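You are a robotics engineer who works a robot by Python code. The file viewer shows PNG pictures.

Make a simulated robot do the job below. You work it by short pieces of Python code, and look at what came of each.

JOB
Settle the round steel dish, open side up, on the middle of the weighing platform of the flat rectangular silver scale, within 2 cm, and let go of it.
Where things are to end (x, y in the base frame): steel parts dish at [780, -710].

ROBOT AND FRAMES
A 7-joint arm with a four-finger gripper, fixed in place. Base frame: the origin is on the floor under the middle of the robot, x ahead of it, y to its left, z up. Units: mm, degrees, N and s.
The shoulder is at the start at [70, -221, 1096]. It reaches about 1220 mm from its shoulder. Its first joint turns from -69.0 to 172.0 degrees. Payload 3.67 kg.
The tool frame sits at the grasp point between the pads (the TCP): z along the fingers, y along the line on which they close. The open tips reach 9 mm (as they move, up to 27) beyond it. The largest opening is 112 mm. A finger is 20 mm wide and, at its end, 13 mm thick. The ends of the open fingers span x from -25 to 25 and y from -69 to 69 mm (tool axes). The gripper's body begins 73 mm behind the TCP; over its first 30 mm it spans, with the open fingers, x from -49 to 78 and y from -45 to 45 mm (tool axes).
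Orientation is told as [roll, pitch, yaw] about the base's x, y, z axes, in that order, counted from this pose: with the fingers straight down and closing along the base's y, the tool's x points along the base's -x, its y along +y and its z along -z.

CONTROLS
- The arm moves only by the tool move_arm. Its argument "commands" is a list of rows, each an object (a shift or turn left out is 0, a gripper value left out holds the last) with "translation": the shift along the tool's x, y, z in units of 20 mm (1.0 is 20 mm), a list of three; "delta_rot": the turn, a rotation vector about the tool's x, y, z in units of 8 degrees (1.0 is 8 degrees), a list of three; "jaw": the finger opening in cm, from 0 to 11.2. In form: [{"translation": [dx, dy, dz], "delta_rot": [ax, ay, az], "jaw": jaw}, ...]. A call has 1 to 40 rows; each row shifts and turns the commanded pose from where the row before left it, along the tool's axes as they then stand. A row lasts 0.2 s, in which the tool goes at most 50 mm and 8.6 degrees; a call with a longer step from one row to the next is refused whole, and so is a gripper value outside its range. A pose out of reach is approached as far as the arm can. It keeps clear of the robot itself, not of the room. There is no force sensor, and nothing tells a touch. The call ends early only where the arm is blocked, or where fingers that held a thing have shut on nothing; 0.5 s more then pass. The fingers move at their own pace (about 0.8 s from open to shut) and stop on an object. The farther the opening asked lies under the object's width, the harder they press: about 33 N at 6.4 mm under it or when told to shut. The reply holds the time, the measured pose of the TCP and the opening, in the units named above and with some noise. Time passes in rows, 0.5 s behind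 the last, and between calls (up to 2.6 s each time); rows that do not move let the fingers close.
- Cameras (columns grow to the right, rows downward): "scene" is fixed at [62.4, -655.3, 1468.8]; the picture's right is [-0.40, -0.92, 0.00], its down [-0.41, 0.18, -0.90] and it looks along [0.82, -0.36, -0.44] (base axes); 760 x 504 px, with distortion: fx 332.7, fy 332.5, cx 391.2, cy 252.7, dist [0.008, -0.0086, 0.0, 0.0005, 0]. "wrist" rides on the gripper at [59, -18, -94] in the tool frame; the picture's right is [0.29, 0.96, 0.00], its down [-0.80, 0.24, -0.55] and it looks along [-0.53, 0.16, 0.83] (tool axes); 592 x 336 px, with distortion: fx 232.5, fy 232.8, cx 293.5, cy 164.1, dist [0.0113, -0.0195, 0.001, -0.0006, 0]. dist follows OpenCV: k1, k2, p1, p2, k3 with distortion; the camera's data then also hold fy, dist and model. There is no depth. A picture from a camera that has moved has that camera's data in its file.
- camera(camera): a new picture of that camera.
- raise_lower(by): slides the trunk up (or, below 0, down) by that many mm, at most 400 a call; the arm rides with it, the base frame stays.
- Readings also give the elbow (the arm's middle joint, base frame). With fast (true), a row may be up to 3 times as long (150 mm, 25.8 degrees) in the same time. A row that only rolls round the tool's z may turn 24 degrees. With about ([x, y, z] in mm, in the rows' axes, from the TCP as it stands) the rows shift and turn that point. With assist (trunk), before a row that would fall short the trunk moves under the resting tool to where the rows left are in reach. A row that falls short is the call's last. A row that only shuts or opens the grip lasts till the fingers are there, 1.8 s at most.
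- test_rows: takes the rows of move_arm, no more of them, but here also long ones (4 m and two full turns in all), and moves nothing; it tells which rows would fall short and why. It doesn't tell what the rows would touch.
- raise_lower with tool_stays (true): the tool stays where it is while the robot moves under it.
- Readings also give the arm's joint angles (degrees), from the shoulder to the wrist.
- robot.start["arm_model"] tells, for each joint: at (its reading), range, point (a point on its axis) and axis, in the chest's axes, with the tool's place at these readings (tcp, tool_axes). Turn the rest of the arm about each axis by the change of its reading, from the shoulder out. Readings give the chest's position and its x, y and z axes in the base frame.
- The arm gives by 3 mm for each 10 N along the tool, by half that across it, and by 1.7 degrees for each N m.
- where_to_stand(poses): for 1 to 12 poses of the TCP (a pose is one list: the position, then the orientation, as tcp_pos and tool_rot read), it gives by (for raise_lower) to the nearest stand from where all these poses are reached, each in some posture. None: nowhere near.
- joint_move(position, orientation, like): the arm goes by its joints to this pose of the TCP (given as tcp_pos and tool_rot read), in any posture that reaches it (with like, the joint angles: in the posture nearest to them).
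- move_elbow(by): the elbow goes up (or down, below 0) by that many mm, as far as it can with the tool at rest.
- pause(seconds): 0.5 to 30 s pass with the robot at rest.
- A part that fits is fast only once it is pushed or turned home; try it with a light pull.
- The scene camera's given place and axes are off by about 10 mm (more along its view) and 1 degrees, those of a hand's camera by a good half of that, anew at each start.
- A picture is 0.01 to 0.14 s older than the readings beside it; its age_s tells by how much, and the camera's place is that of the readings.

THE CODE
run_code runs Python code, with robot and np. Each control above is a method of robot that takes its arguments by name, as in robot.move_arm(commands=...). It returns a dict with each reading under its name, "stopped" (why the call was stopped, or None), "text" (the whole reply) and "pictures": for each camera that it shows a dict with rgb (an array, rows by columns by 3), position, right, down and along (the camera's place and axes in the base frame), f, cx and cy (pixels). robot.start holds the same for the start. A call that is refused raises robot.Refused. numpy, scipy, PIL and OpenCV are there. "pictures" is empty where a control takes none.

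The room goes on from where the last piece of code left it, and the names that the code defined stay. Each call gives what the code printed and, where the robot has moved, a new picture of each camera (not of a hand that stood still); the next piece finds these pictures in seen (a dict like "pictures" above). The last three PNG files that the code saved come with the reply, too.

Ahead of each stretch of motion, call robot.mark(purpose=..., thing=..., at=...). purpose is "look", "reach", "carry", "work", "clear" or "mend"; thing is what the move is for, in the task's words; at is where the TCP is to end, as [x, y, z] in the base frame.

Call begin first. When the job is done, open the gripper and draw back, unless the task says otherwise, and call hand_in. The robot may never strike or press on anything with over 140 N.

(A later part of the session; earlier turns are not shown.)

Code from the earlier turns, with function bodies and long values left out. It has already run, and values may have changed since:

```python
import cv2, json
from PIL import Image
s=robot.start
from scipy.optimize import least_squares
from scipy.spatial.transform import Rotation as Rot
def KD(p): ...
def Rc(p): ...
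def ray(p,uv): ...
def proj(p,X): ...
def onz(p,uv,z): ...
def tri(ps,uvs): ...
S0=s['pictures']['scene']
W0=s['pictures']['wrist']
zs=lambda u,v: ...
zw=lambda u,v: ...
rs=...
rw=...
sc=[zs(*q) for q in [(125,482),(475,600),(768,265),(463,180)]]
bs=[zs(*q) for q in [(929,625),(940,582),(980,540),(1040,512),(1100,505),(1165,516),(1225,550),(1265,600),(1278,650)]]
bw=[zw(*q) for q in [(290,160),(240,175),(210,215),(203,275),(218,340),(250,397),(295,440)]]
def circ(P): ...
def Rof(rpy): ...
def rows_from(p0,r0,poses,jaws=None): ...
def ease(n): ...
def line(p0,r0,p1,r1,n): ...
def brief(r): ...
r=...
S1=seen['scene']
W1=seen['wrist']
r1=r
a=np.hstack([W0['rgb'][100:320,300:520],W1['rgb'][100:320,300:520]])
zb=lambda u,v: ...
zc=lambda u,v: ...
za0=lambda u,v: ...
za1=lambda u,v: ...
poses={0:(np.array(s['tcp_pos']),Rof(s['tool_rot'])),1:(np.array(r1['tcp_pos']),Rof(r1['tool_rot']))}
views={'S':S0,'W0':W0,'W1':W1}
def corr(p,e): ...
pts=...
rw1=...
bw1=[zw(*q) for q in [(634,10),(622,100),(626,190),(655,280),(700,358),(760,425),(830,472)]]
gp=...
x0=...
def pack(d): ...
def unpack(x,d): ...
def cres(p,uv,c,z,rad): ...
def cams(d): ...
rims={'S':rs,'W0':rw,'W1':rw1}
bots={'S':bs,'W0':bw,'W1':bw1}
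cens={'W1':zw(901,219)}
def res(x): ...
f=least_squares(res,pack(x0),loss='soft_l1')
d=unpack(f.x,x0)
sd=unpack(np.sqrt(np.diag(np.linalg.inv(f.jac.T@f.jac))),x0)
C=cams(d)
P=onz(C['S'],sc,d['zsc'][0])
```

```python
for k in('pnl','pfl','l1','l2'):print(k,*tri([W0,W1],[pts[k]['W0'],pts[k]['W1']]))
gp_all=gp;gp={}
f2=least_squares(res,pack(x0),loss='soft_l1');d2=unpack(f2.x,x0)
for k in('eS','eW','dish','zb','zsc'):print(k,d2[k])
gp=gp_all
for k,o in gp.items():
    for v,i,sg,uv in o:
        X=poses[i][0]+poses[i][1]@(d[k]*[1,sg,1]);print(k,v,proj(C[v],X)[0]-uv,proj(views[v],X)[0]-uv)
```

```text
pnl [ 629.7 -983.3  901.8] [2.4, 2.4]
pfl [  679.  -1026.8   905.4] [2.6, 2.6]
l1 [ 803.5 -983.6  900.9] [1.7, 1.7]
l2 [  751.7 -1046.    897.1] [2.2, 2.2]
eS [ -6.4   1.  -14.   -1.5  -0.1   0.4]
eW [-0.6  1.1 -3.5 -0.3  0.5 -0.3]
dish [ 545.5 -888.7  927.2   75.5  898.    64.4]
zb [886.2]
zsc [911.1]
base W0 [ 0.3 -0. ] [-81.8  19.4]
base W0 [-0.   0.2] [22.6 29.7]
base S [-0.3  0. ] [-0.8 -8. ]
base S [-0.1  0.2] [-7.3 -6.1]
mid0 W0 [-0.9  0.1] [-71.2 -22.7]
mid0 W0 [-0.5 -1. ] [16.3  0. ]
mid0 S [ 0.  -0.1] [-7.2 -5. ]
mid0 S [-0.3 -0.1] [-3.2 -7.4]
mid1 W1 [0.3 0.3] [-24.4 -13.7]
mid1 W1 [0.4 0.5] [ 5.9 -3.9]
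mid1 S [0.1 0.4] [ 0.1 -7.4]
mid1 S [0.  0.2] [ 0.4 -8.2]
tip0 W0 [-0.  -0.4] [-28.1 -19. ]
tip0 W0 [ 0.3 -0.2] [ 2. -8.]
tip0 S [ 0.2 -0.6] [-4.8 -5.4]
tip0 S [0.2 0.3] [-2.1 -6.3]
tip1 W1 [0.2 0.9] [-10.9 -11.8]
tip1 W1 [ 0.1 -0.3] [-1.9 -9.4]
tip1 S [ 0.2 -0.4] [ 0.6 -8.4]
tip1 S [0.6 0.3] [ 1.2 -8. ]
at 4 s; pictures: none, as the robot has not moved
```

```python
extra=[('W0',0,'tip0',1,[za0(368,288),za0(333,342),za0(277,430)]),('W1',1,'tip1',1,[za1(1027,177),za1(1003,232),za1(964,318)]),('W0',0,'tip0',-1,[zw(812,492),zw(803,560),zw(800,668)])]
x0['gap']=np.array([4.5])
def res2(x):
    d=unpack(x,x0);C=cams(d);R=[res(x)]
    for v,i,k,sg,uvs in extra:
        for xx,uv in zip([d['gap'][0],-d['gap'][0],-d[k][0]],uvs):
            R.append((proj(C[v],poses[i][0]+poses[i][1]@np.array([xx,sg*d[k][1],d[k][2]]))[0]-uv)/1.2)
    return np.concatenate(R)
f=least_squares(res2,pack(x0),loss='soft_l1');d=unpack(f.x,x0);sd=unpack(np.sqrt(np.diag(np.linalg.inv(f.jac.T@f.jac))),x0)
for k in('eS','eW','dish','zb','zsc','gap','tip0','tip1','mid1'):print(k,d[k],sd[k])
print(np.std(f.fun),np.abs(f.fun).max())
C=cams(d);D=d['dish']
for z in (0,3,6,10,14):
    P=onz(C['S'],[zs(1110,778),zs(1020,764),zs(1200,758),zs(950,705),zs(1262,712)],d['zb'][0]+z);print(z,np.linalg.norm(P[:,:2]-D[:2],axis=1))
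def ring(c,z,r):
    a=np.linspace(0,2*np.pi,90);return np.c_[c[0]+r*np.cos(a),c[1]+r*np.sin(a),np.full(90,z)]
def overlay(p,rgb,box,k,curves,name):
    x0_,y0_,x1_,y1_=box;im=np.array(Image.fromarray(rgb[y0_:y1_,x0_:x1_]).resize(((x1_-x0_)*k,(y1_-y0_)*k),Image.LANCZOS))
    for X,col in curves:
        for u in (proj(p,X)+.5-[x0_,y0_])*k:
            if np.all(np.abs(u)<5000):cv2.circle(im,(int(u[0]),int(u[1])),2,col,-1)
    Image.fromarray(im).save(name)
cv=[(ring(D,D[2],D[3]),(255,0,0)),(ring(D,D[4],D[5]),(0,255,0))]
overlay(C['S'],S0['rgb'],(355,335,455,420),12,cv,'a.png');overlay(C['W0'],W0['rgb'],(10,20,160,150),8,cv,'b.png');overlay(C['W1'],W1['rgb'],(100,0,330,170),6,cv,'c.png')
```

```text
eS [ -1.3  -2.3 -15.1  -1.5  -0.    0.6] [2.6 2.4 2.3 0.2 0.2 0.2]
eW [ -4.3  -1.9 -14.7  -0.3   0.4  -0.1] [1.  1.  1.4 0.3 0.2 0.2]
dish [ 537.7 -891.5  937.6   74.8  908.5   63.9] [1.2 0.8 2.  0.4 2.5 1. ]
zb [896.6] [3.]
zsc [915.6] [8.6]
gap [5.4] [0.3]
tip0 [24.6 56.   9.1] [0.4 0.5 1. ]
tip1 [24.6 23.  27. ] [0.5 0.5 1.9]
mid1 [ 25.6  35.9 -22. ] [1.1 0.7 2.2]
0.5284890219796177 2.9921495635190163
0 [54.5 57.3 56.5 59.9 62.3]
3 [57.  59.5 58.4 60.9 63. ]
6 [59.5 61.7 60.4 62.  63.9]
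10 [62.9 64.7 63.1 63.7 65.2]
14 [66.2 67.8 65.8 65.5 66.7]
at 4 s; pictures: a.png, b.png, c.png
```

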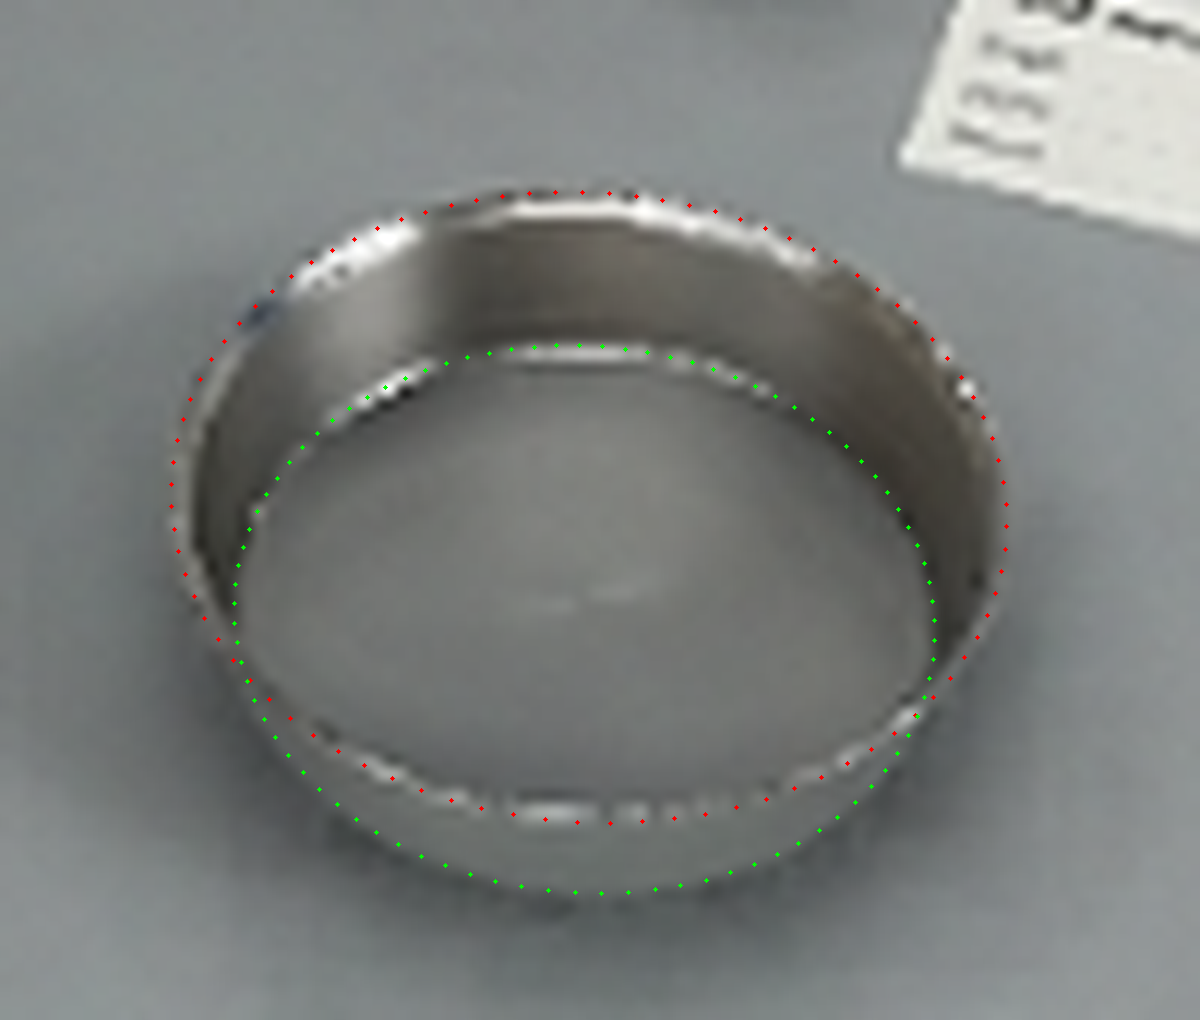

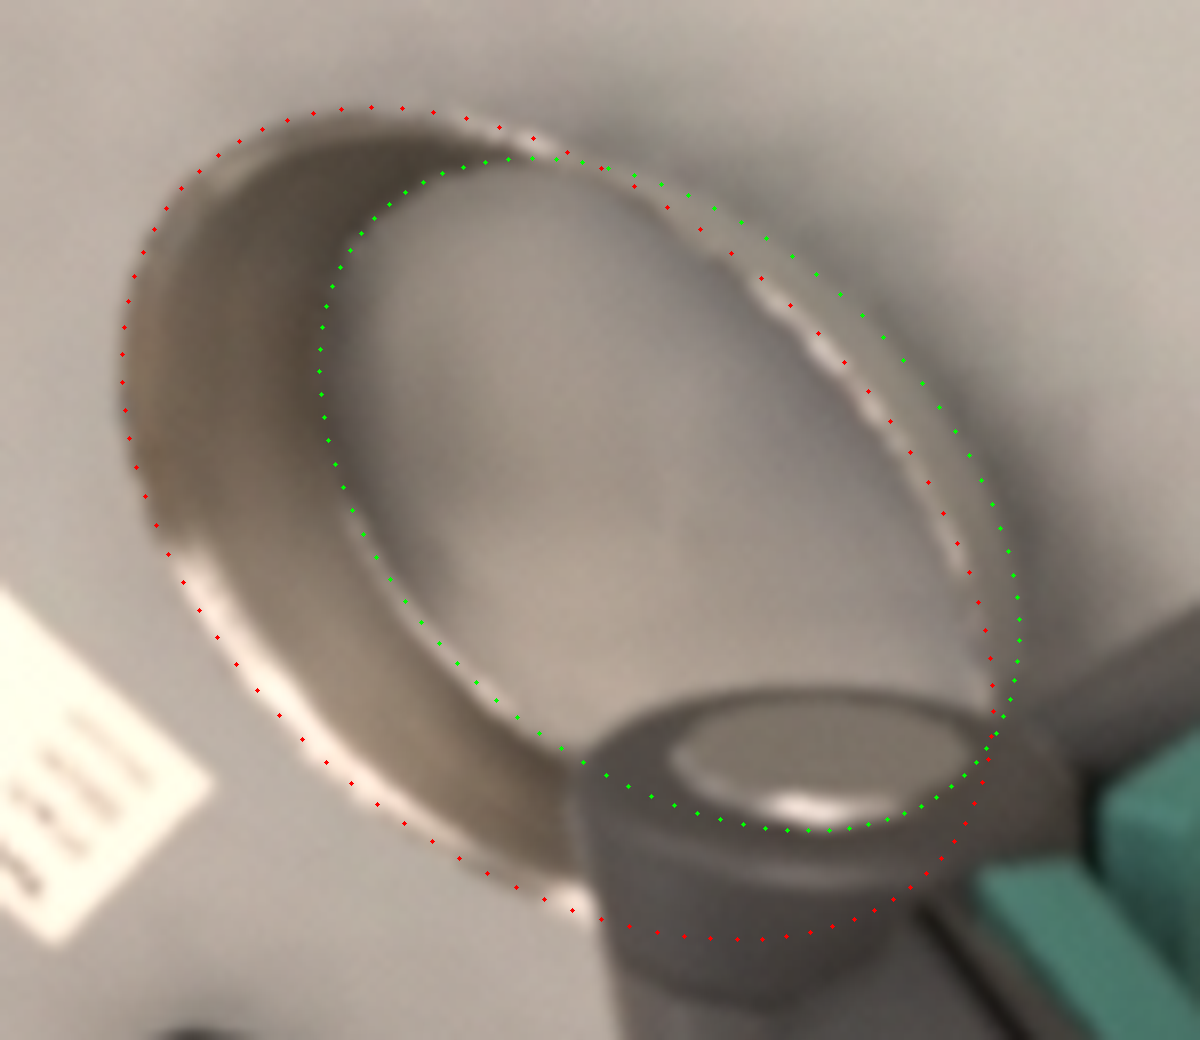

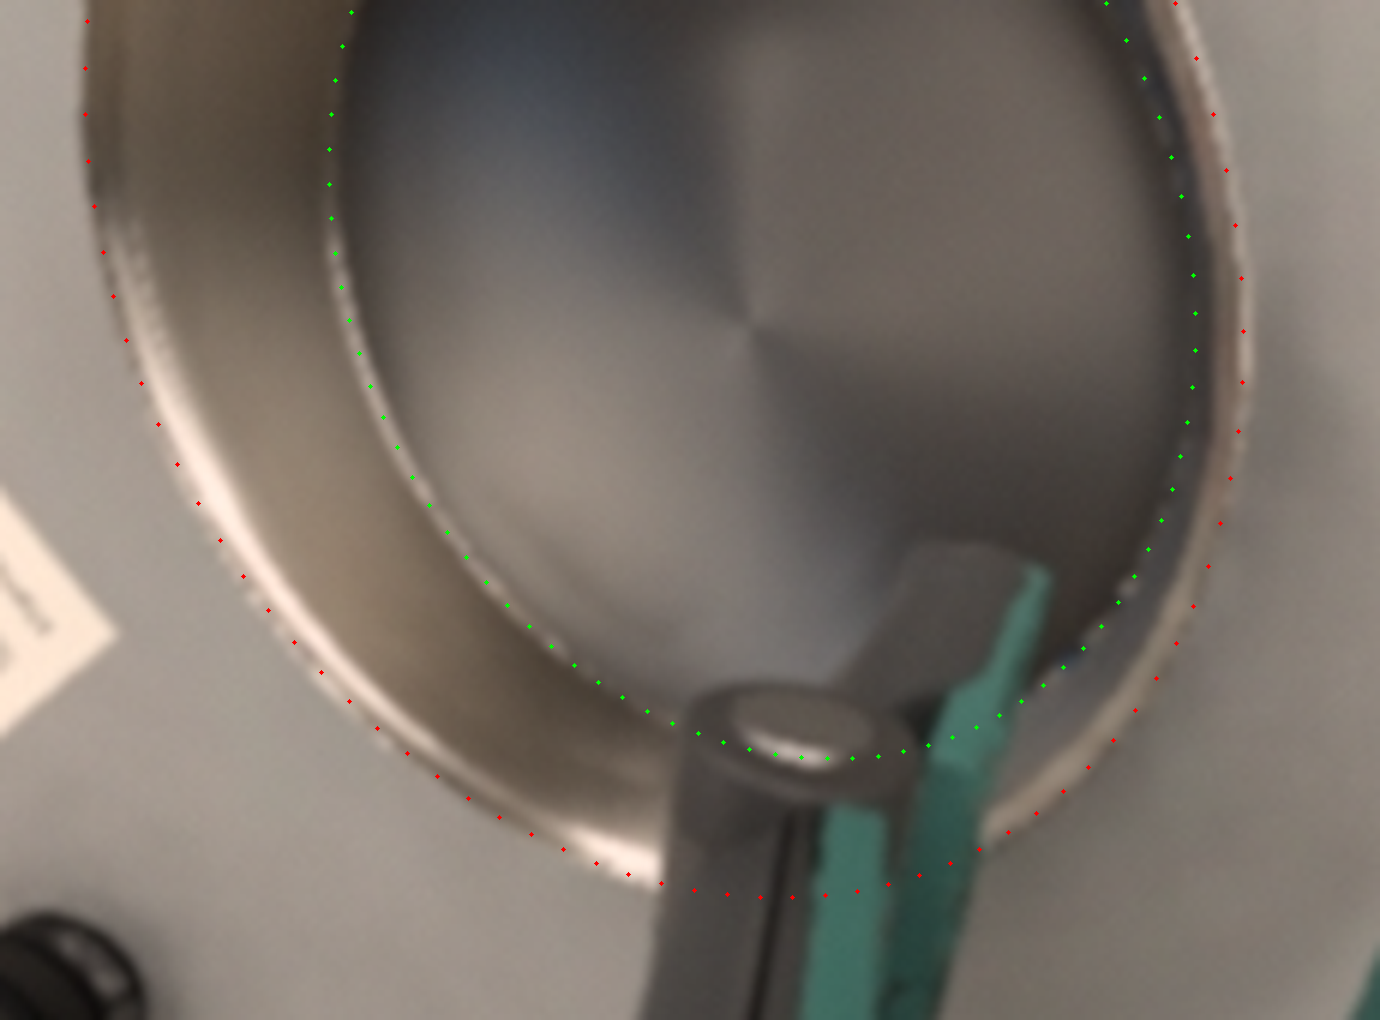

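```python
TG=[-13,0,0];PG=[537.7,-820.5,941]
robot.mark(purpose='reach',thing='round steel dish',at=PG)
n=7
r=robot.move_arm(commands=rows_from(r1['tcp_pos'],r1['tool_rot'],line(r1['tcp_pos'],r1['tool_rot'],PG,TG,n),[4.1,3.7,3.3,None,None,None,None]))
brief(r);r2=r
```

```text
{'stopped': None, 'time': 5.4, 'tcp_pos': [538.2, -821.1, 942.7], 'tool_rot': [-12.7, 0.3, -0.3], 'gripper_width': 32.3, 'joint angles': [115.6, 6.4, -73.5, 95.8, -114.4, 57.1, 86.0], 'elbow': [535.9, -312.5, 1311.3]}
at 5 s; pictures: scene, wrist
```

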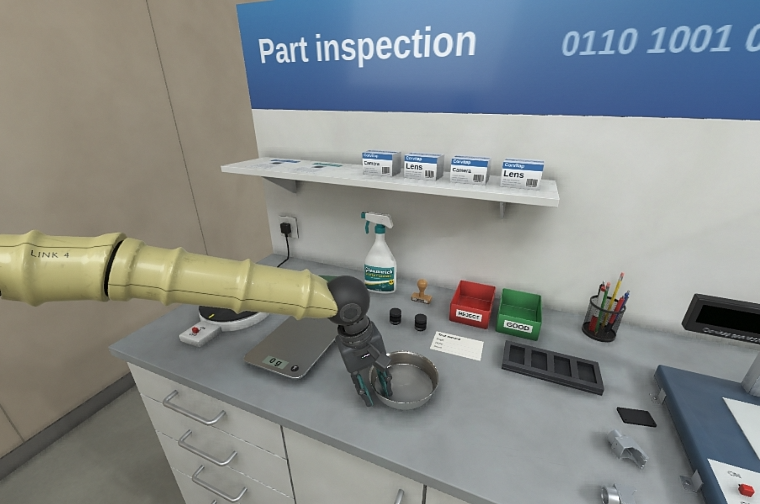

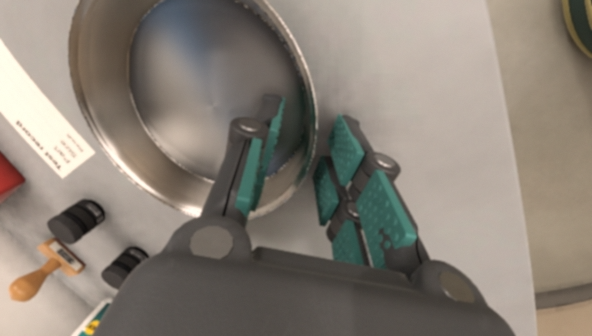

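```python
S2=seen['scene'];W2=seen['wrist']
overlay(corr(W2,d['eW']),W2['rgb'],(0,0,360,280),4,cv+[(np.array([d['pnl'],d['pfl'],d['l2'],[*D[:2],d['zb'][0]+2]]),(0,0,255))],'a.png')
```

```text
at 5 s; pictures: a.png
```

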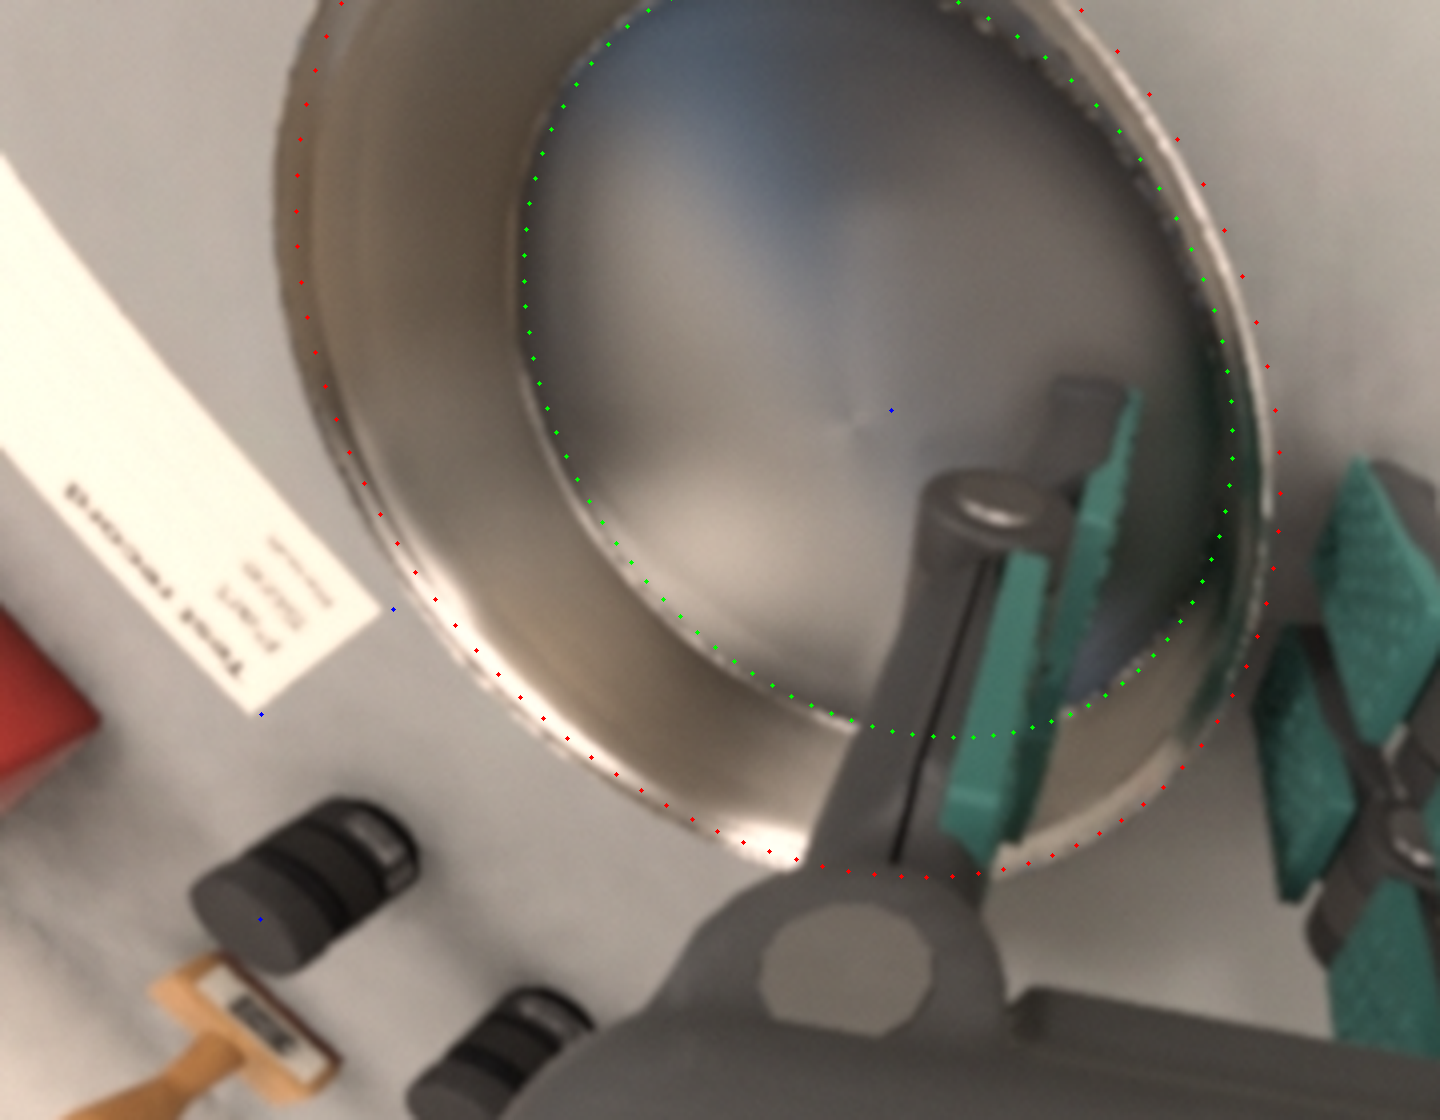

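```python
views['W2']=W2;poses[2]=(np.array(r2['tcp_pos']),Rof(r2['tool_rot']))
pts['pnl']['W2']=zw(382,609);pts['pfl']['W2']=zw(250,716);pts['l2']['W2']=zw(250,918)
rims['W2']=[zw(*q) for q in [(314,10),(285,100),(274,200),(284,320),(325,450),(400,590),(500,705),(620,795),(720,848),(790,872),(1010,876),(1100,843),(1180,775),(1240,680),(1270,570),(1273,460),(1255,340),(1215,215),(1150,110),(1070,10)]]
bots['W2']=[zw(*q) for q in [(630,12),(560,85),(522,180),(513,290),(530,400),(575,500),(650,600),(750,683),(840,722)]]
cens={};cen2={'W1':zw(901,219),'W2':zw(856,424)}
x0=dict(d);x0['nW2']=np.zeros(6);x0['zf']=np.array([903.])
def res3(x):
    d=unpack(x,x0);C=cams(d)
    return np.concatenate([res2(x)]+[(proj(C[v],[*d['dish'][:2],d['zf'][0]])[0]-u)/1. for v,u in cen2.items()])
f=least_squares(res3,pack(x0),loss='soft_l1');d=unpack(f.x,x0);sd=unpack(np.sqrt(np.diag(np.linalg.inv(f.jac.T@f.jac))),x0)
for k in('eS','eW','dish','zb','zf','zsc','nW0','nW1','nW2'):print(k,d[k],sd[k])
print(np.std(f.fun),np.abs(f.fun).max())
C=cams(d);D=d['dish']
for z in(910,915,920,925):
    P=onz(C['S'],sc,z);print(z,P.mean(0),np.linalg.norm(P-np.roll(P,1,0),axis=1))
for i,W in enumerate((W0,W1,W2)):
    print(poses[i][1].T@(W['position']-poses[i][0]), np.degrees(Rot.from_matrix((Rc(W)@poses[i][1])@(Rc(W0)@poses[0][1]).T).as_rotvec()))
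```

```text
eS [ -2.2  -2.1 -14.6  -1.5  -0.1   0.7] [2.6 2.2 2.3 0.2 0.2 0.2]
eW [ -3.9  -2.2 -14.5  -0.3   0.3  -0.1] [0.8 0.9 1.5 0.2 0.2 0.2]
dish [ 537.4 -890.7  939.2   74.4  909.5   63.8] [1.1 0.7 1.9 0.4 2.2 0.8]
zb [895.4] [2.7]
zf [909.] [2.3]
zsc [914.9] [8.6]
nW0 [-1.3 -0.2 -0.3 -0.   0.1  0. ] [0.7 0.6 0.8 0.1 0.1 0.1]
nW1 [ 0.2  0.9 -0.4 -0.   0.  -0.1] [0.6 0.8 0.7 0.1 0.1 0.1]
nW2 [ 0.4 -0.5  1.1  0.  -0.1  0. ] [0.6 0.8 0.9 0.1 0.1 0.1]
0.5254619295521084 2.417540645002413
910 [ 774.4 -702.1  910. ] [224.2 164.6 219.8 171. ]
915 [ 768.  -701.6  915. ] [222.2 163.1 217.8 169.5]
920 [ 761.6 -701.1  920. ] [220.2 161.7 215.9 168. ]
925 [ 755.3 -700.6  925. ] [218.2 160.2 214.  166.5]
[ 57.7 -15.2 -94.9] [ 0.  0. -0.]
[ 58.4 -17.3 -95. ] [-0.  -0.   0.1]
[ 59.2 -17.7 -94.7] [0.1 0.1 0. ]
at 5 s; pictures: none, as the robot has not moved
```

```python
robot.mark(purpose='reach',thing='round steel dish',at=PG)
r=robot.move_arm(commands=[{'jaw':0}]);brief(r);r3=r
```

```text
{'stopped': None, 'time': 6.3, 'tcp_pos': [537.4, -821.8, 945.4], 'tool_rot': [-14.2, 0.3, -0.3], 'gripper_width': 9.5, 'joint angles': [115.5, 5.8, -73.7, 96.3, -113.9, 56.0, 85.8], 'elbow': [538.6, -308.5, 1307.2]}
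at 6 s; pictures: scene, wrist
```

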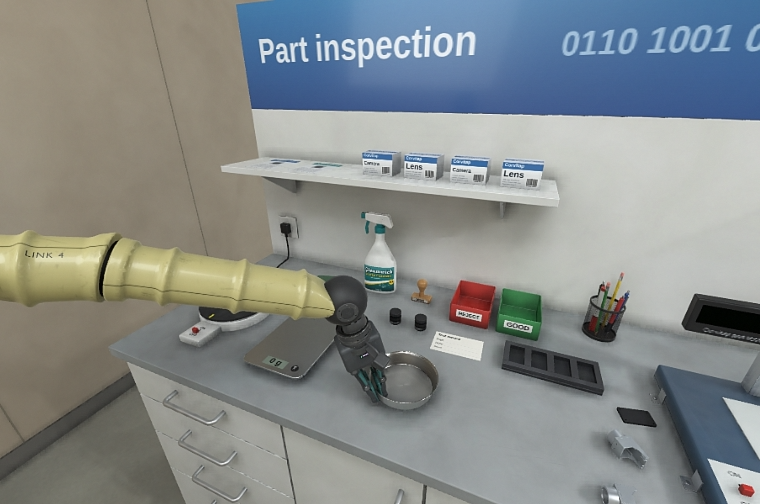

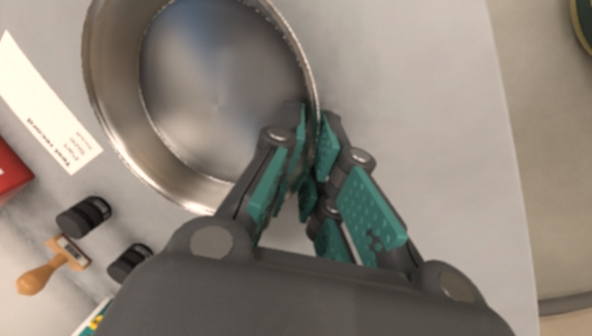

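```python
W3=seen['wrist'];S3=seen['scene']
def bez(ctrl,r0,r1,n):
    from math import comb
    c=np.array(ctrl,float);m=len(c)-1;r0=np.array(r0,float);r1=np.array(r1,float)
    return [(sum(comb(m,i)*t**i*(1-t)**(m-i)*c[i] for i in range(m+1)),r0+(r1-r0)*t) for t in ease(n)]
PL=[558,-805,1015]
robot.mark(purpose='carry',thing='round steel dish',at=PL)
r=robot.move_arm(commands=rows_from(PG,TG,bez([PG,[PG[0],PG[1],990],PL],TG,TG,6)));brief(r);r4=r
```

```text
{'stopped': None, 'time': 8.0, 'tcp_pos': [558.6, -806.6, 1015.7], 'tool_rot': [-12.6, 0.3, -0.2], 'gripper_width': 8.9, 'joint angles': [118.3, 3.3, -77.4, 93.7, -118.5, 62.9, 90.1], 'elbow': [529.0, -286.2, 1334.3]}
at 8 s; pictures: scene, wrist
```

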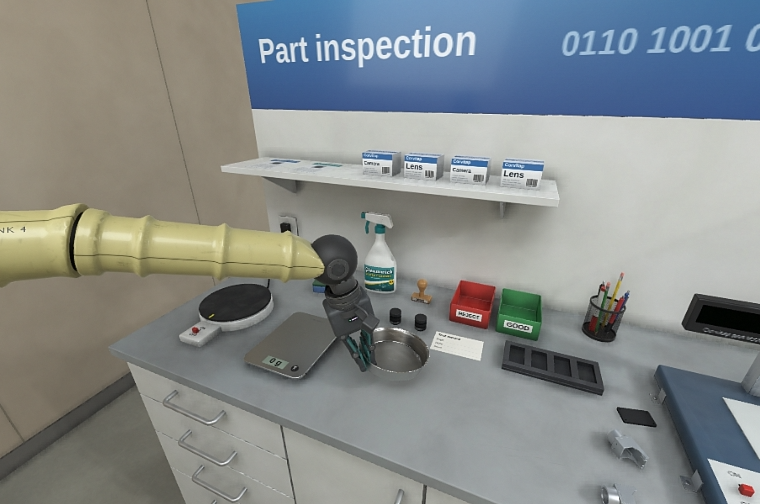

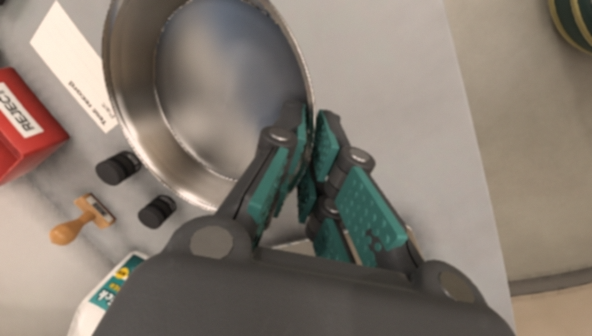

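```python
W4=seen['wrist'];S4=seen['scene']
Image.fromarray(W4['rgb'][0:280,0:360]).resize((1440,1120),Image.LANCZOS).save('a.png')
Image.fromarray(S4['rgb'][280:440,220:460]).resize((1440,960),Image.LANCZOS).save('b.png')
```

```text
at 8 s; pictures: a.png, b.png
```

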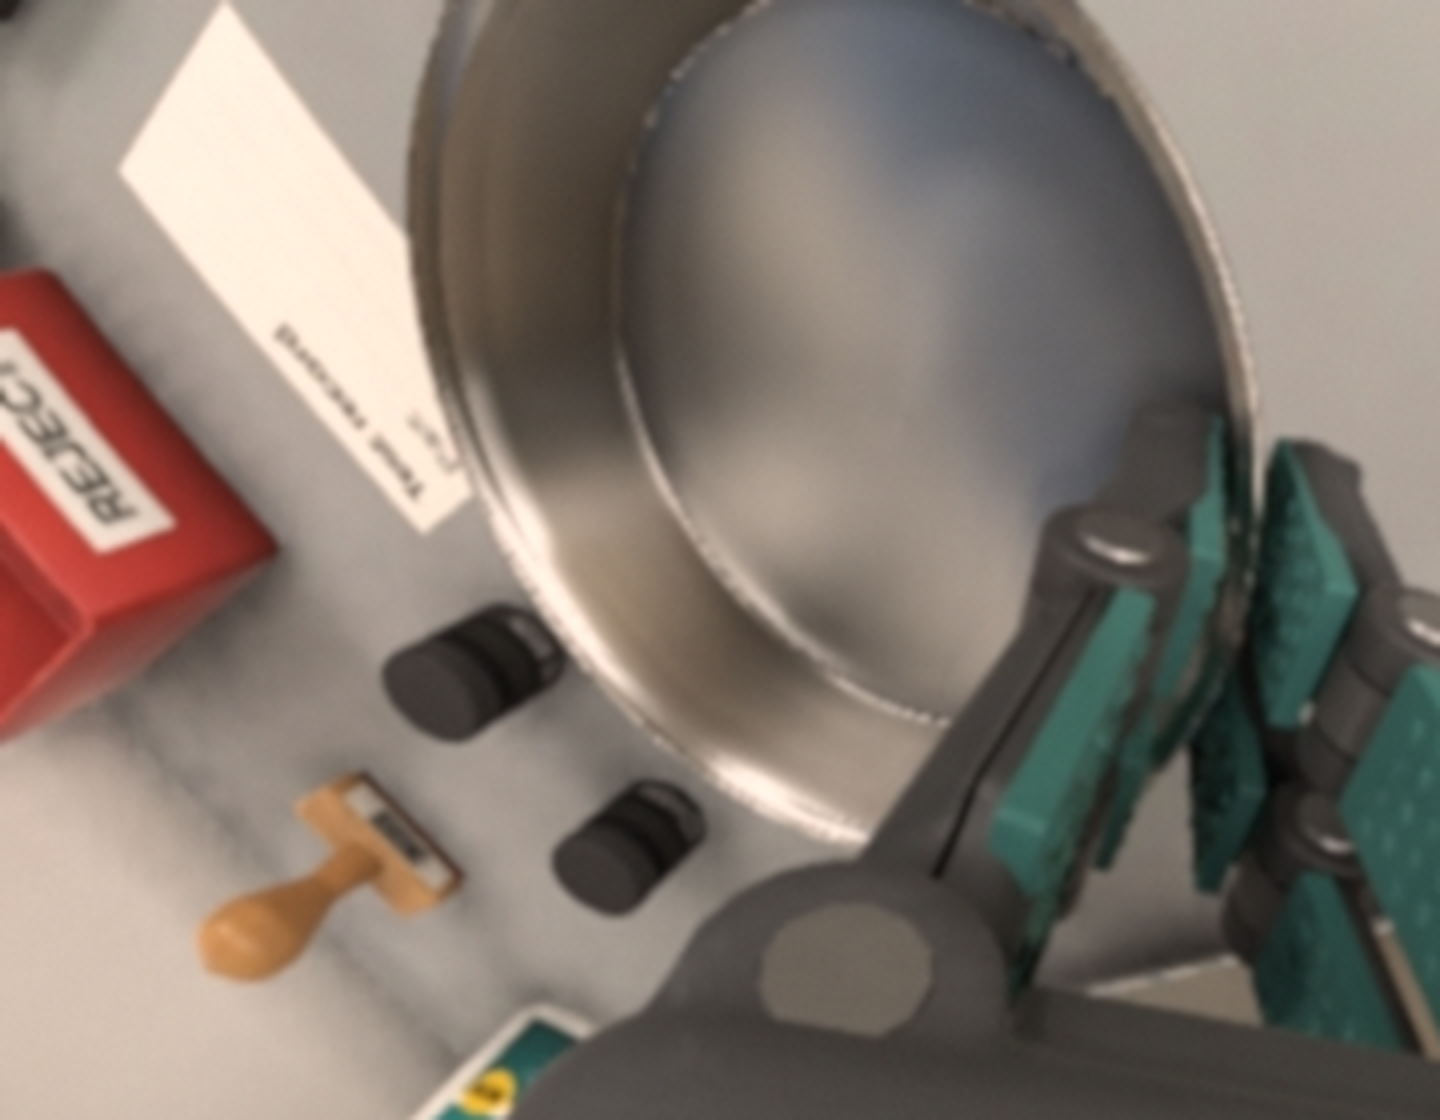

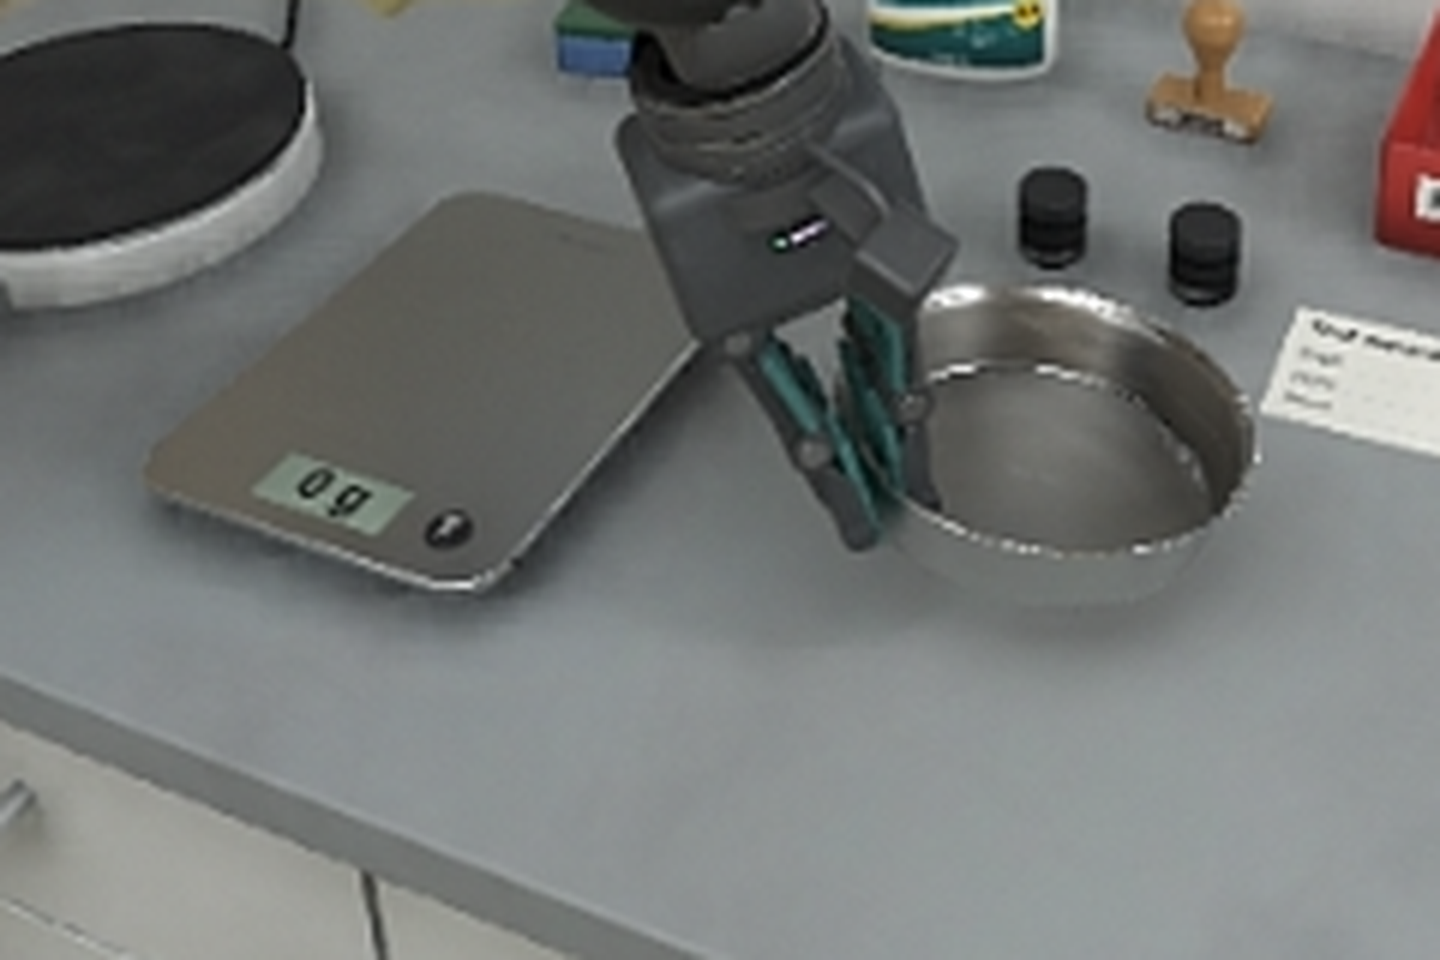

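```python
rw4=[zw(*q) for q in [(444,10),(417,100),(406,200),(414,320),(446,450),(505,570),(580,672),(670,762),(770,822),(850,845),(1082,10),(1140,100),(1197,210),(1238,310),(1259,410)]]
bw4=[zw(*q) for q in [(740,12),(675,75),(632,160),(617,260),(622,370),(655,480),(715,570),(790,648),(870,702),(935,719),(1000,14),(1065,55)]]
rs4=[zs(*q) for q in [(935,290),(990,283),(1060,287),(1130,305),(1195,342),(1242,392),(1260,445),(1245,497),(1200,533),(1140,551),(1070,553),(1000,543),(940,520),(900,497)]]
bs4=[zs(*q) for q in [(935,376),(980,367),(1050,369),(1110,385),(1165,425),(1200,475)]]
def incam(p,c,R):
    q=dict(p);q['position']=R.T@(np.array(p['position'])-c);q['right'],q['down'],q['along']=Rc(p)@R;return q
def fitdish(obs,c0):
    def rr(x):
        R=Rot.from_euler('xy',x[3:5],degrees=True).as_matrix();o=[]
        for p,rim,bot in obs:
            q=incam(p,x[:3],R);o.append(cres(q,rim,np.zeros(2),0,D[3])/.8)
            if bot:o.append(cres(q,bot,np.zeros(2),D[4]-D[2],D[5])/1.2)
        return np.concatenate(o)
    f=least_squares(rr,[*c0,0,0],loss='soft_l1');return f.x,np.std(f.fun)
cW4=corr(W4,d['eW'])
print(fitdish([(cW4,rw4,bw4)],[558,-876,1005]));print(fitdish([(C['S'],rs4,bs4)],[558,-876,1005]))
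x4,e=fitdish([(cW4,rw4,bw4),(C['S'],rs4,bs4)],[558,-876,1005]);print(x4,e)
R4=Rof(r4['tool_rot']);p4=np.array(r4['tcp_pos'])
c_t=R4.T@(x4[:3]-p4);n_t=R4.T@Rot.from_euler('xy',x4[3:5],degrees=True).as_matrix()[:,2]
lv=least_squares(lambda a:(Rof([a[0],a[1],0])@n_t)[:2],[-20,0]).x;print('level',lv,'offset',Rof([*lv,0])@c_t)
```

```text
(array([ 557.7, -877. , 1001.3,    8.2,   -0.7]), np.float64(0.8608203468714665))
(array([ 547.8, -872.5, 1010.7,    9.3,    0.9]), np.float64(0.28149615878915857))
[ 557.6 -877.1 1001.4    8.4   -0.5] 0.7392048981692909
level [-21.    0.8] offset [ -0.7 -71.8  -3.8]
at 8 s; pictures: none, as the robot has not moved
```

```python
TH=[-21.2,0.6,0];PH=[780.5,-638,1002]
robot.mark(purpose='carry',thing='round steel dish',at=PH)
rows=rows_from(PL,TG,bez([PL,[620,-758,1030],[775,-642,1035],PH],TG,TH,13))
r=robot.move_arm(commands=rows);brief(r);r5=r
```

```text
{'stopped': 'stopped in row 5: the held thing left the tool; the commanded pose is now the measured one', 'time': 9.2, 'tcp_pos': [626.7, -754.5, 1025.8], 'tool_rot': [-15.2, 0.5, -0.2], 'gripper_width': 0.0, 'joint angles': [116.3, -3.0, -76.8, 92.1, -118.8, 63.5, 97.6], 'elbow': [543.2, -231.4, 1320.7]}
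at 9 s; pictures: scene, wrist
```

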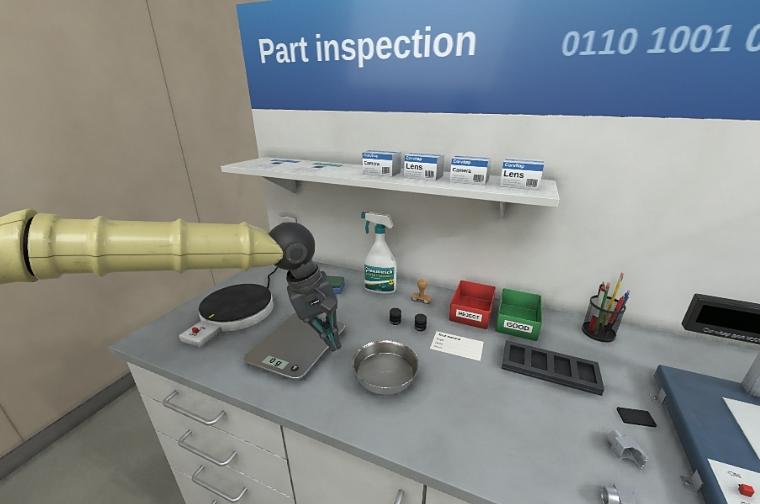

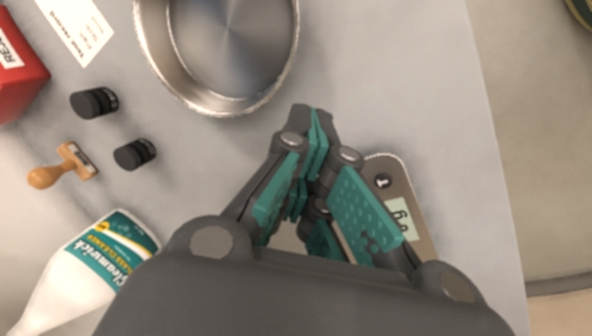

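```python
W5=seen['wrist'];S5=seen['scene']
print(r5['text'])
Image.fromarray(W5['rgb'][0:280,0:460]).resize((1840,1120),Image.LANCZOS).save('a.png')
Image.fromarray(S5['rgb'][280:440,220:460]).resize((1440,960),Image.LANCZOS).save('b.png')
a=np.hstack([W['rgb'][80:260,240:400] for W in(W3,W4,W5)])
Image.fromarray(a).resize((1920,720),Image.LANCZOS).save('c.png')
```

```text
time: 9.2
tcp_pos: [626.7, -754.5, 1025.8]
tool_rot: [-15.2, 0.5, -0.2]
gripper_width: 0.0
joint angles: [116.3, -3.0, -76.8, 92.1, -118.8, 63.5, 97.6]
elbow: [543.2, -231.4, 1320.7]
joints allow a turn about the tool's z of: [80.0, -290.0]
trunk travel left (down, up): [-544.0, 296.0]
chest position: [-0.2, 0.6, 1095.9]
chest axes: [[1.0, -0.0004, -0.0007], [0.0004, 1.0, -0.0001], [0.0007, 0.0001, 1.0]]
stopped in row 5: the held thing left the tool; the commanded pose is now the measured one
at 9 s; pictures: a.png, b.png, c.png
```

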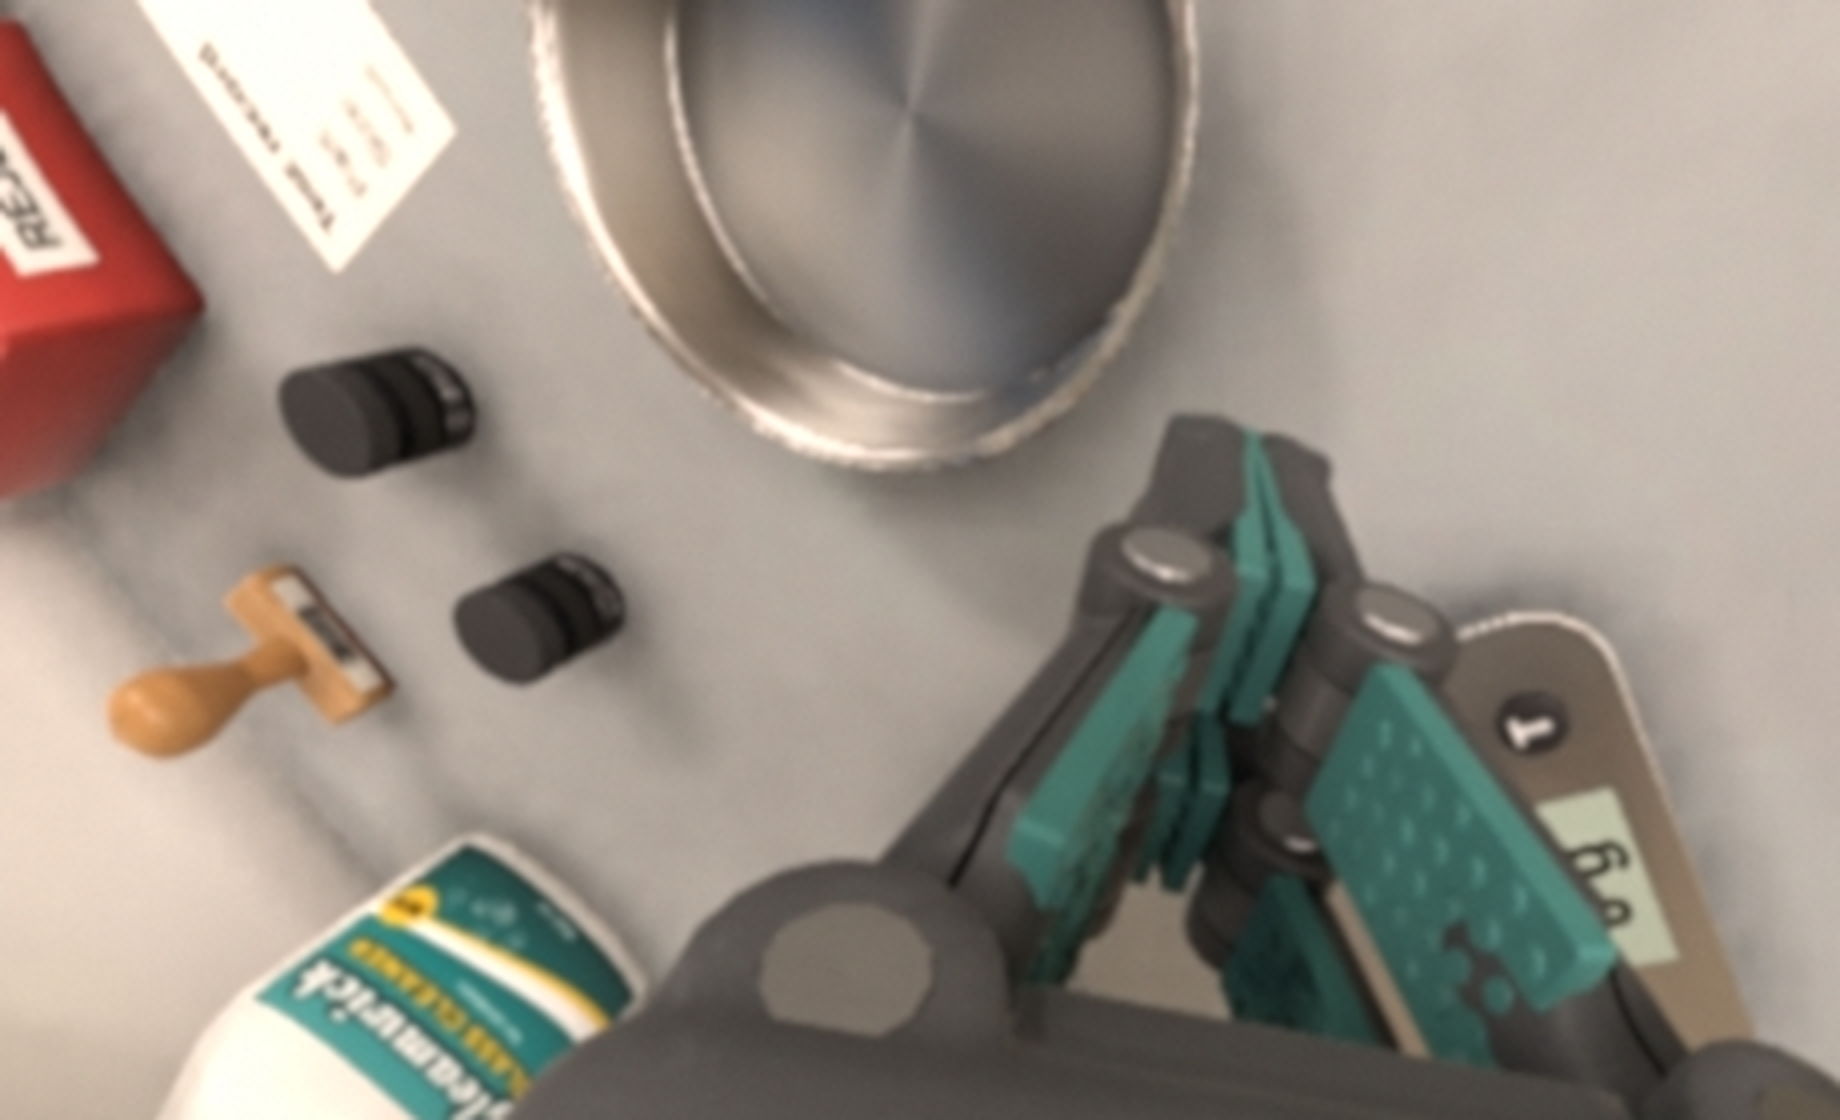

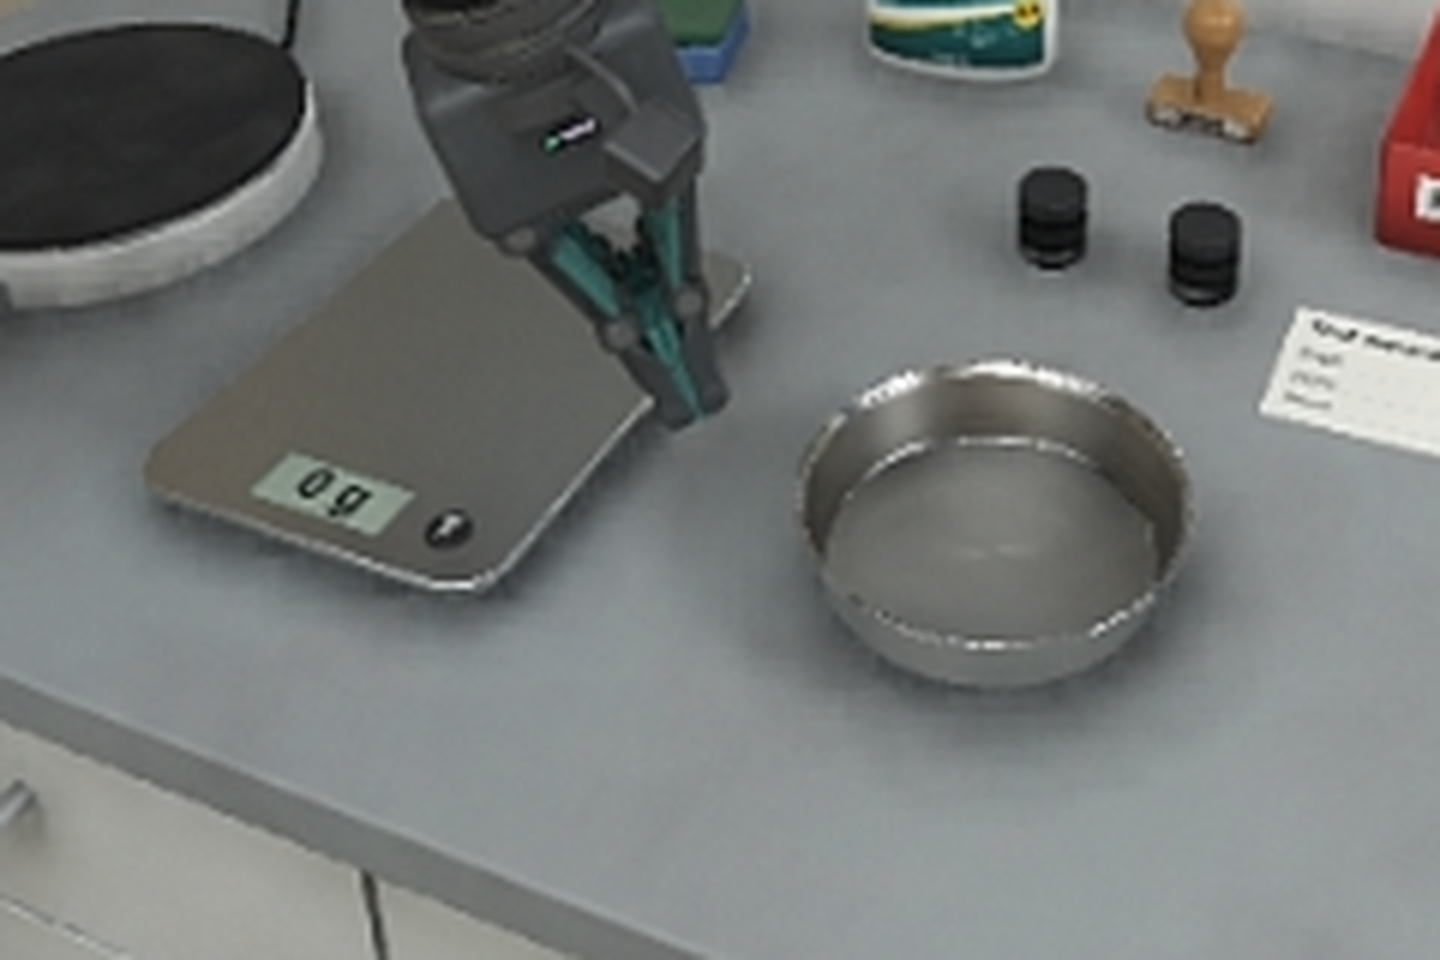

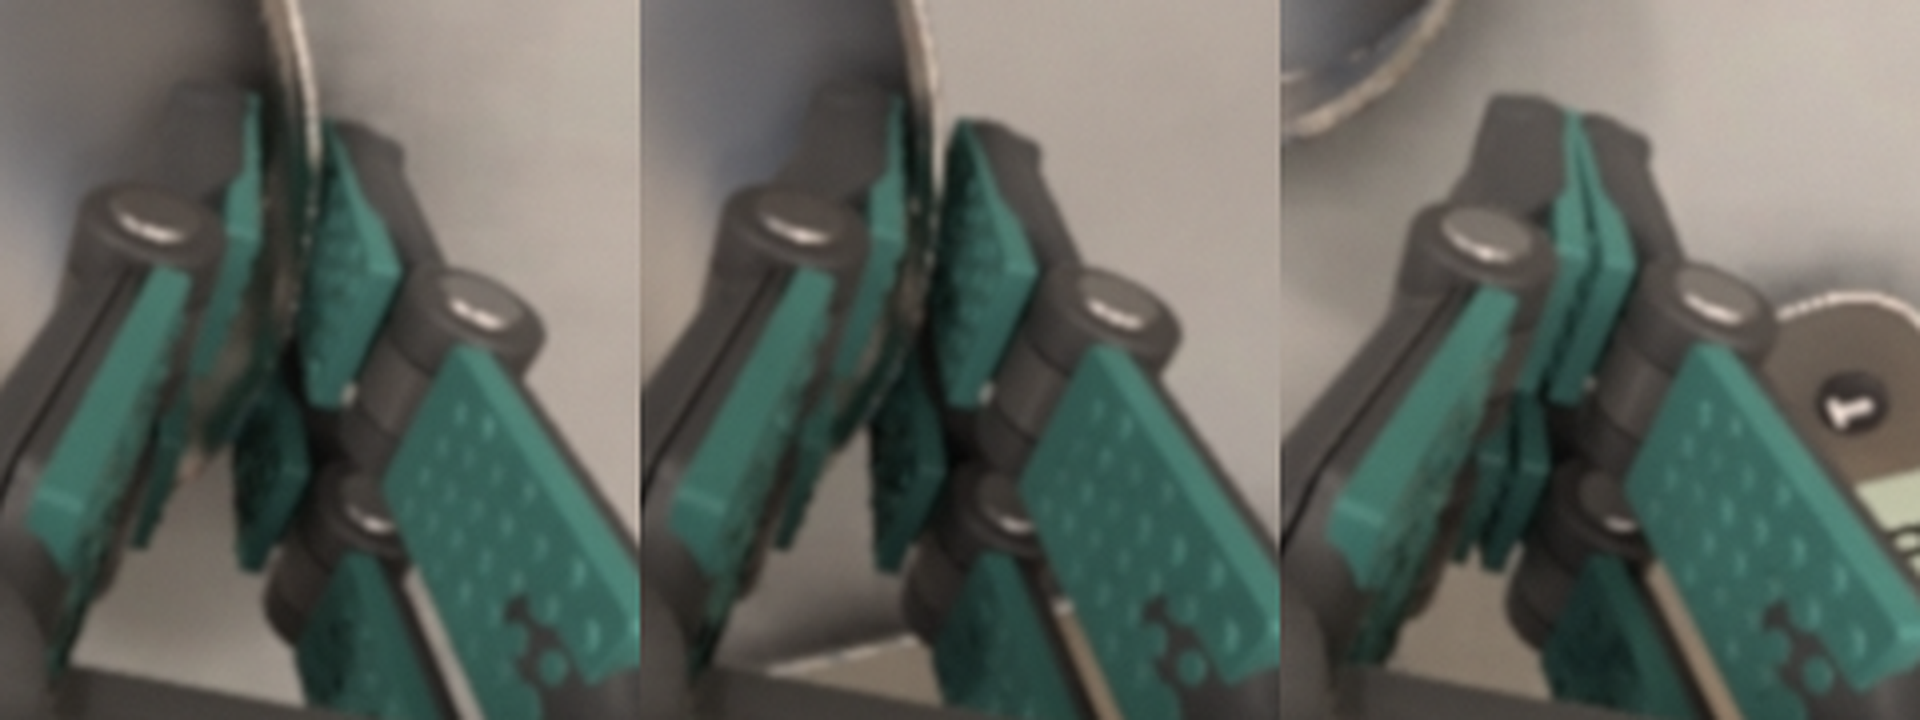

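```python
q=robot.camera(camera='wrist');W5b=q['pictures']['wrist'];print(q.get('time'),q.get('tcp_pos'),q.get('tool_rot'))
q=robot.camera(camera='scene');S5b=q['pictures']['scene'];print(q.get('time'),q.get('tcp_pos'),q.get('tool_rot'))
print(W5['position'],W5b['position'])
Image.fromarray(W5b['rgb'][0:280,0:460]).resize((1840,1120),Image.LANCZOS).save('a.png')
Image.fromarray(S5b['rgb'][280:440,220:460]).resize((1440,960),Image.LANCZOS).save('b.png')
```

```text
None None None
None None None
[ 567.5 -748.7 1121.5] [ 568.5 -746.9 1121.7]
at 10 s; pictures: a.png, b.png
```

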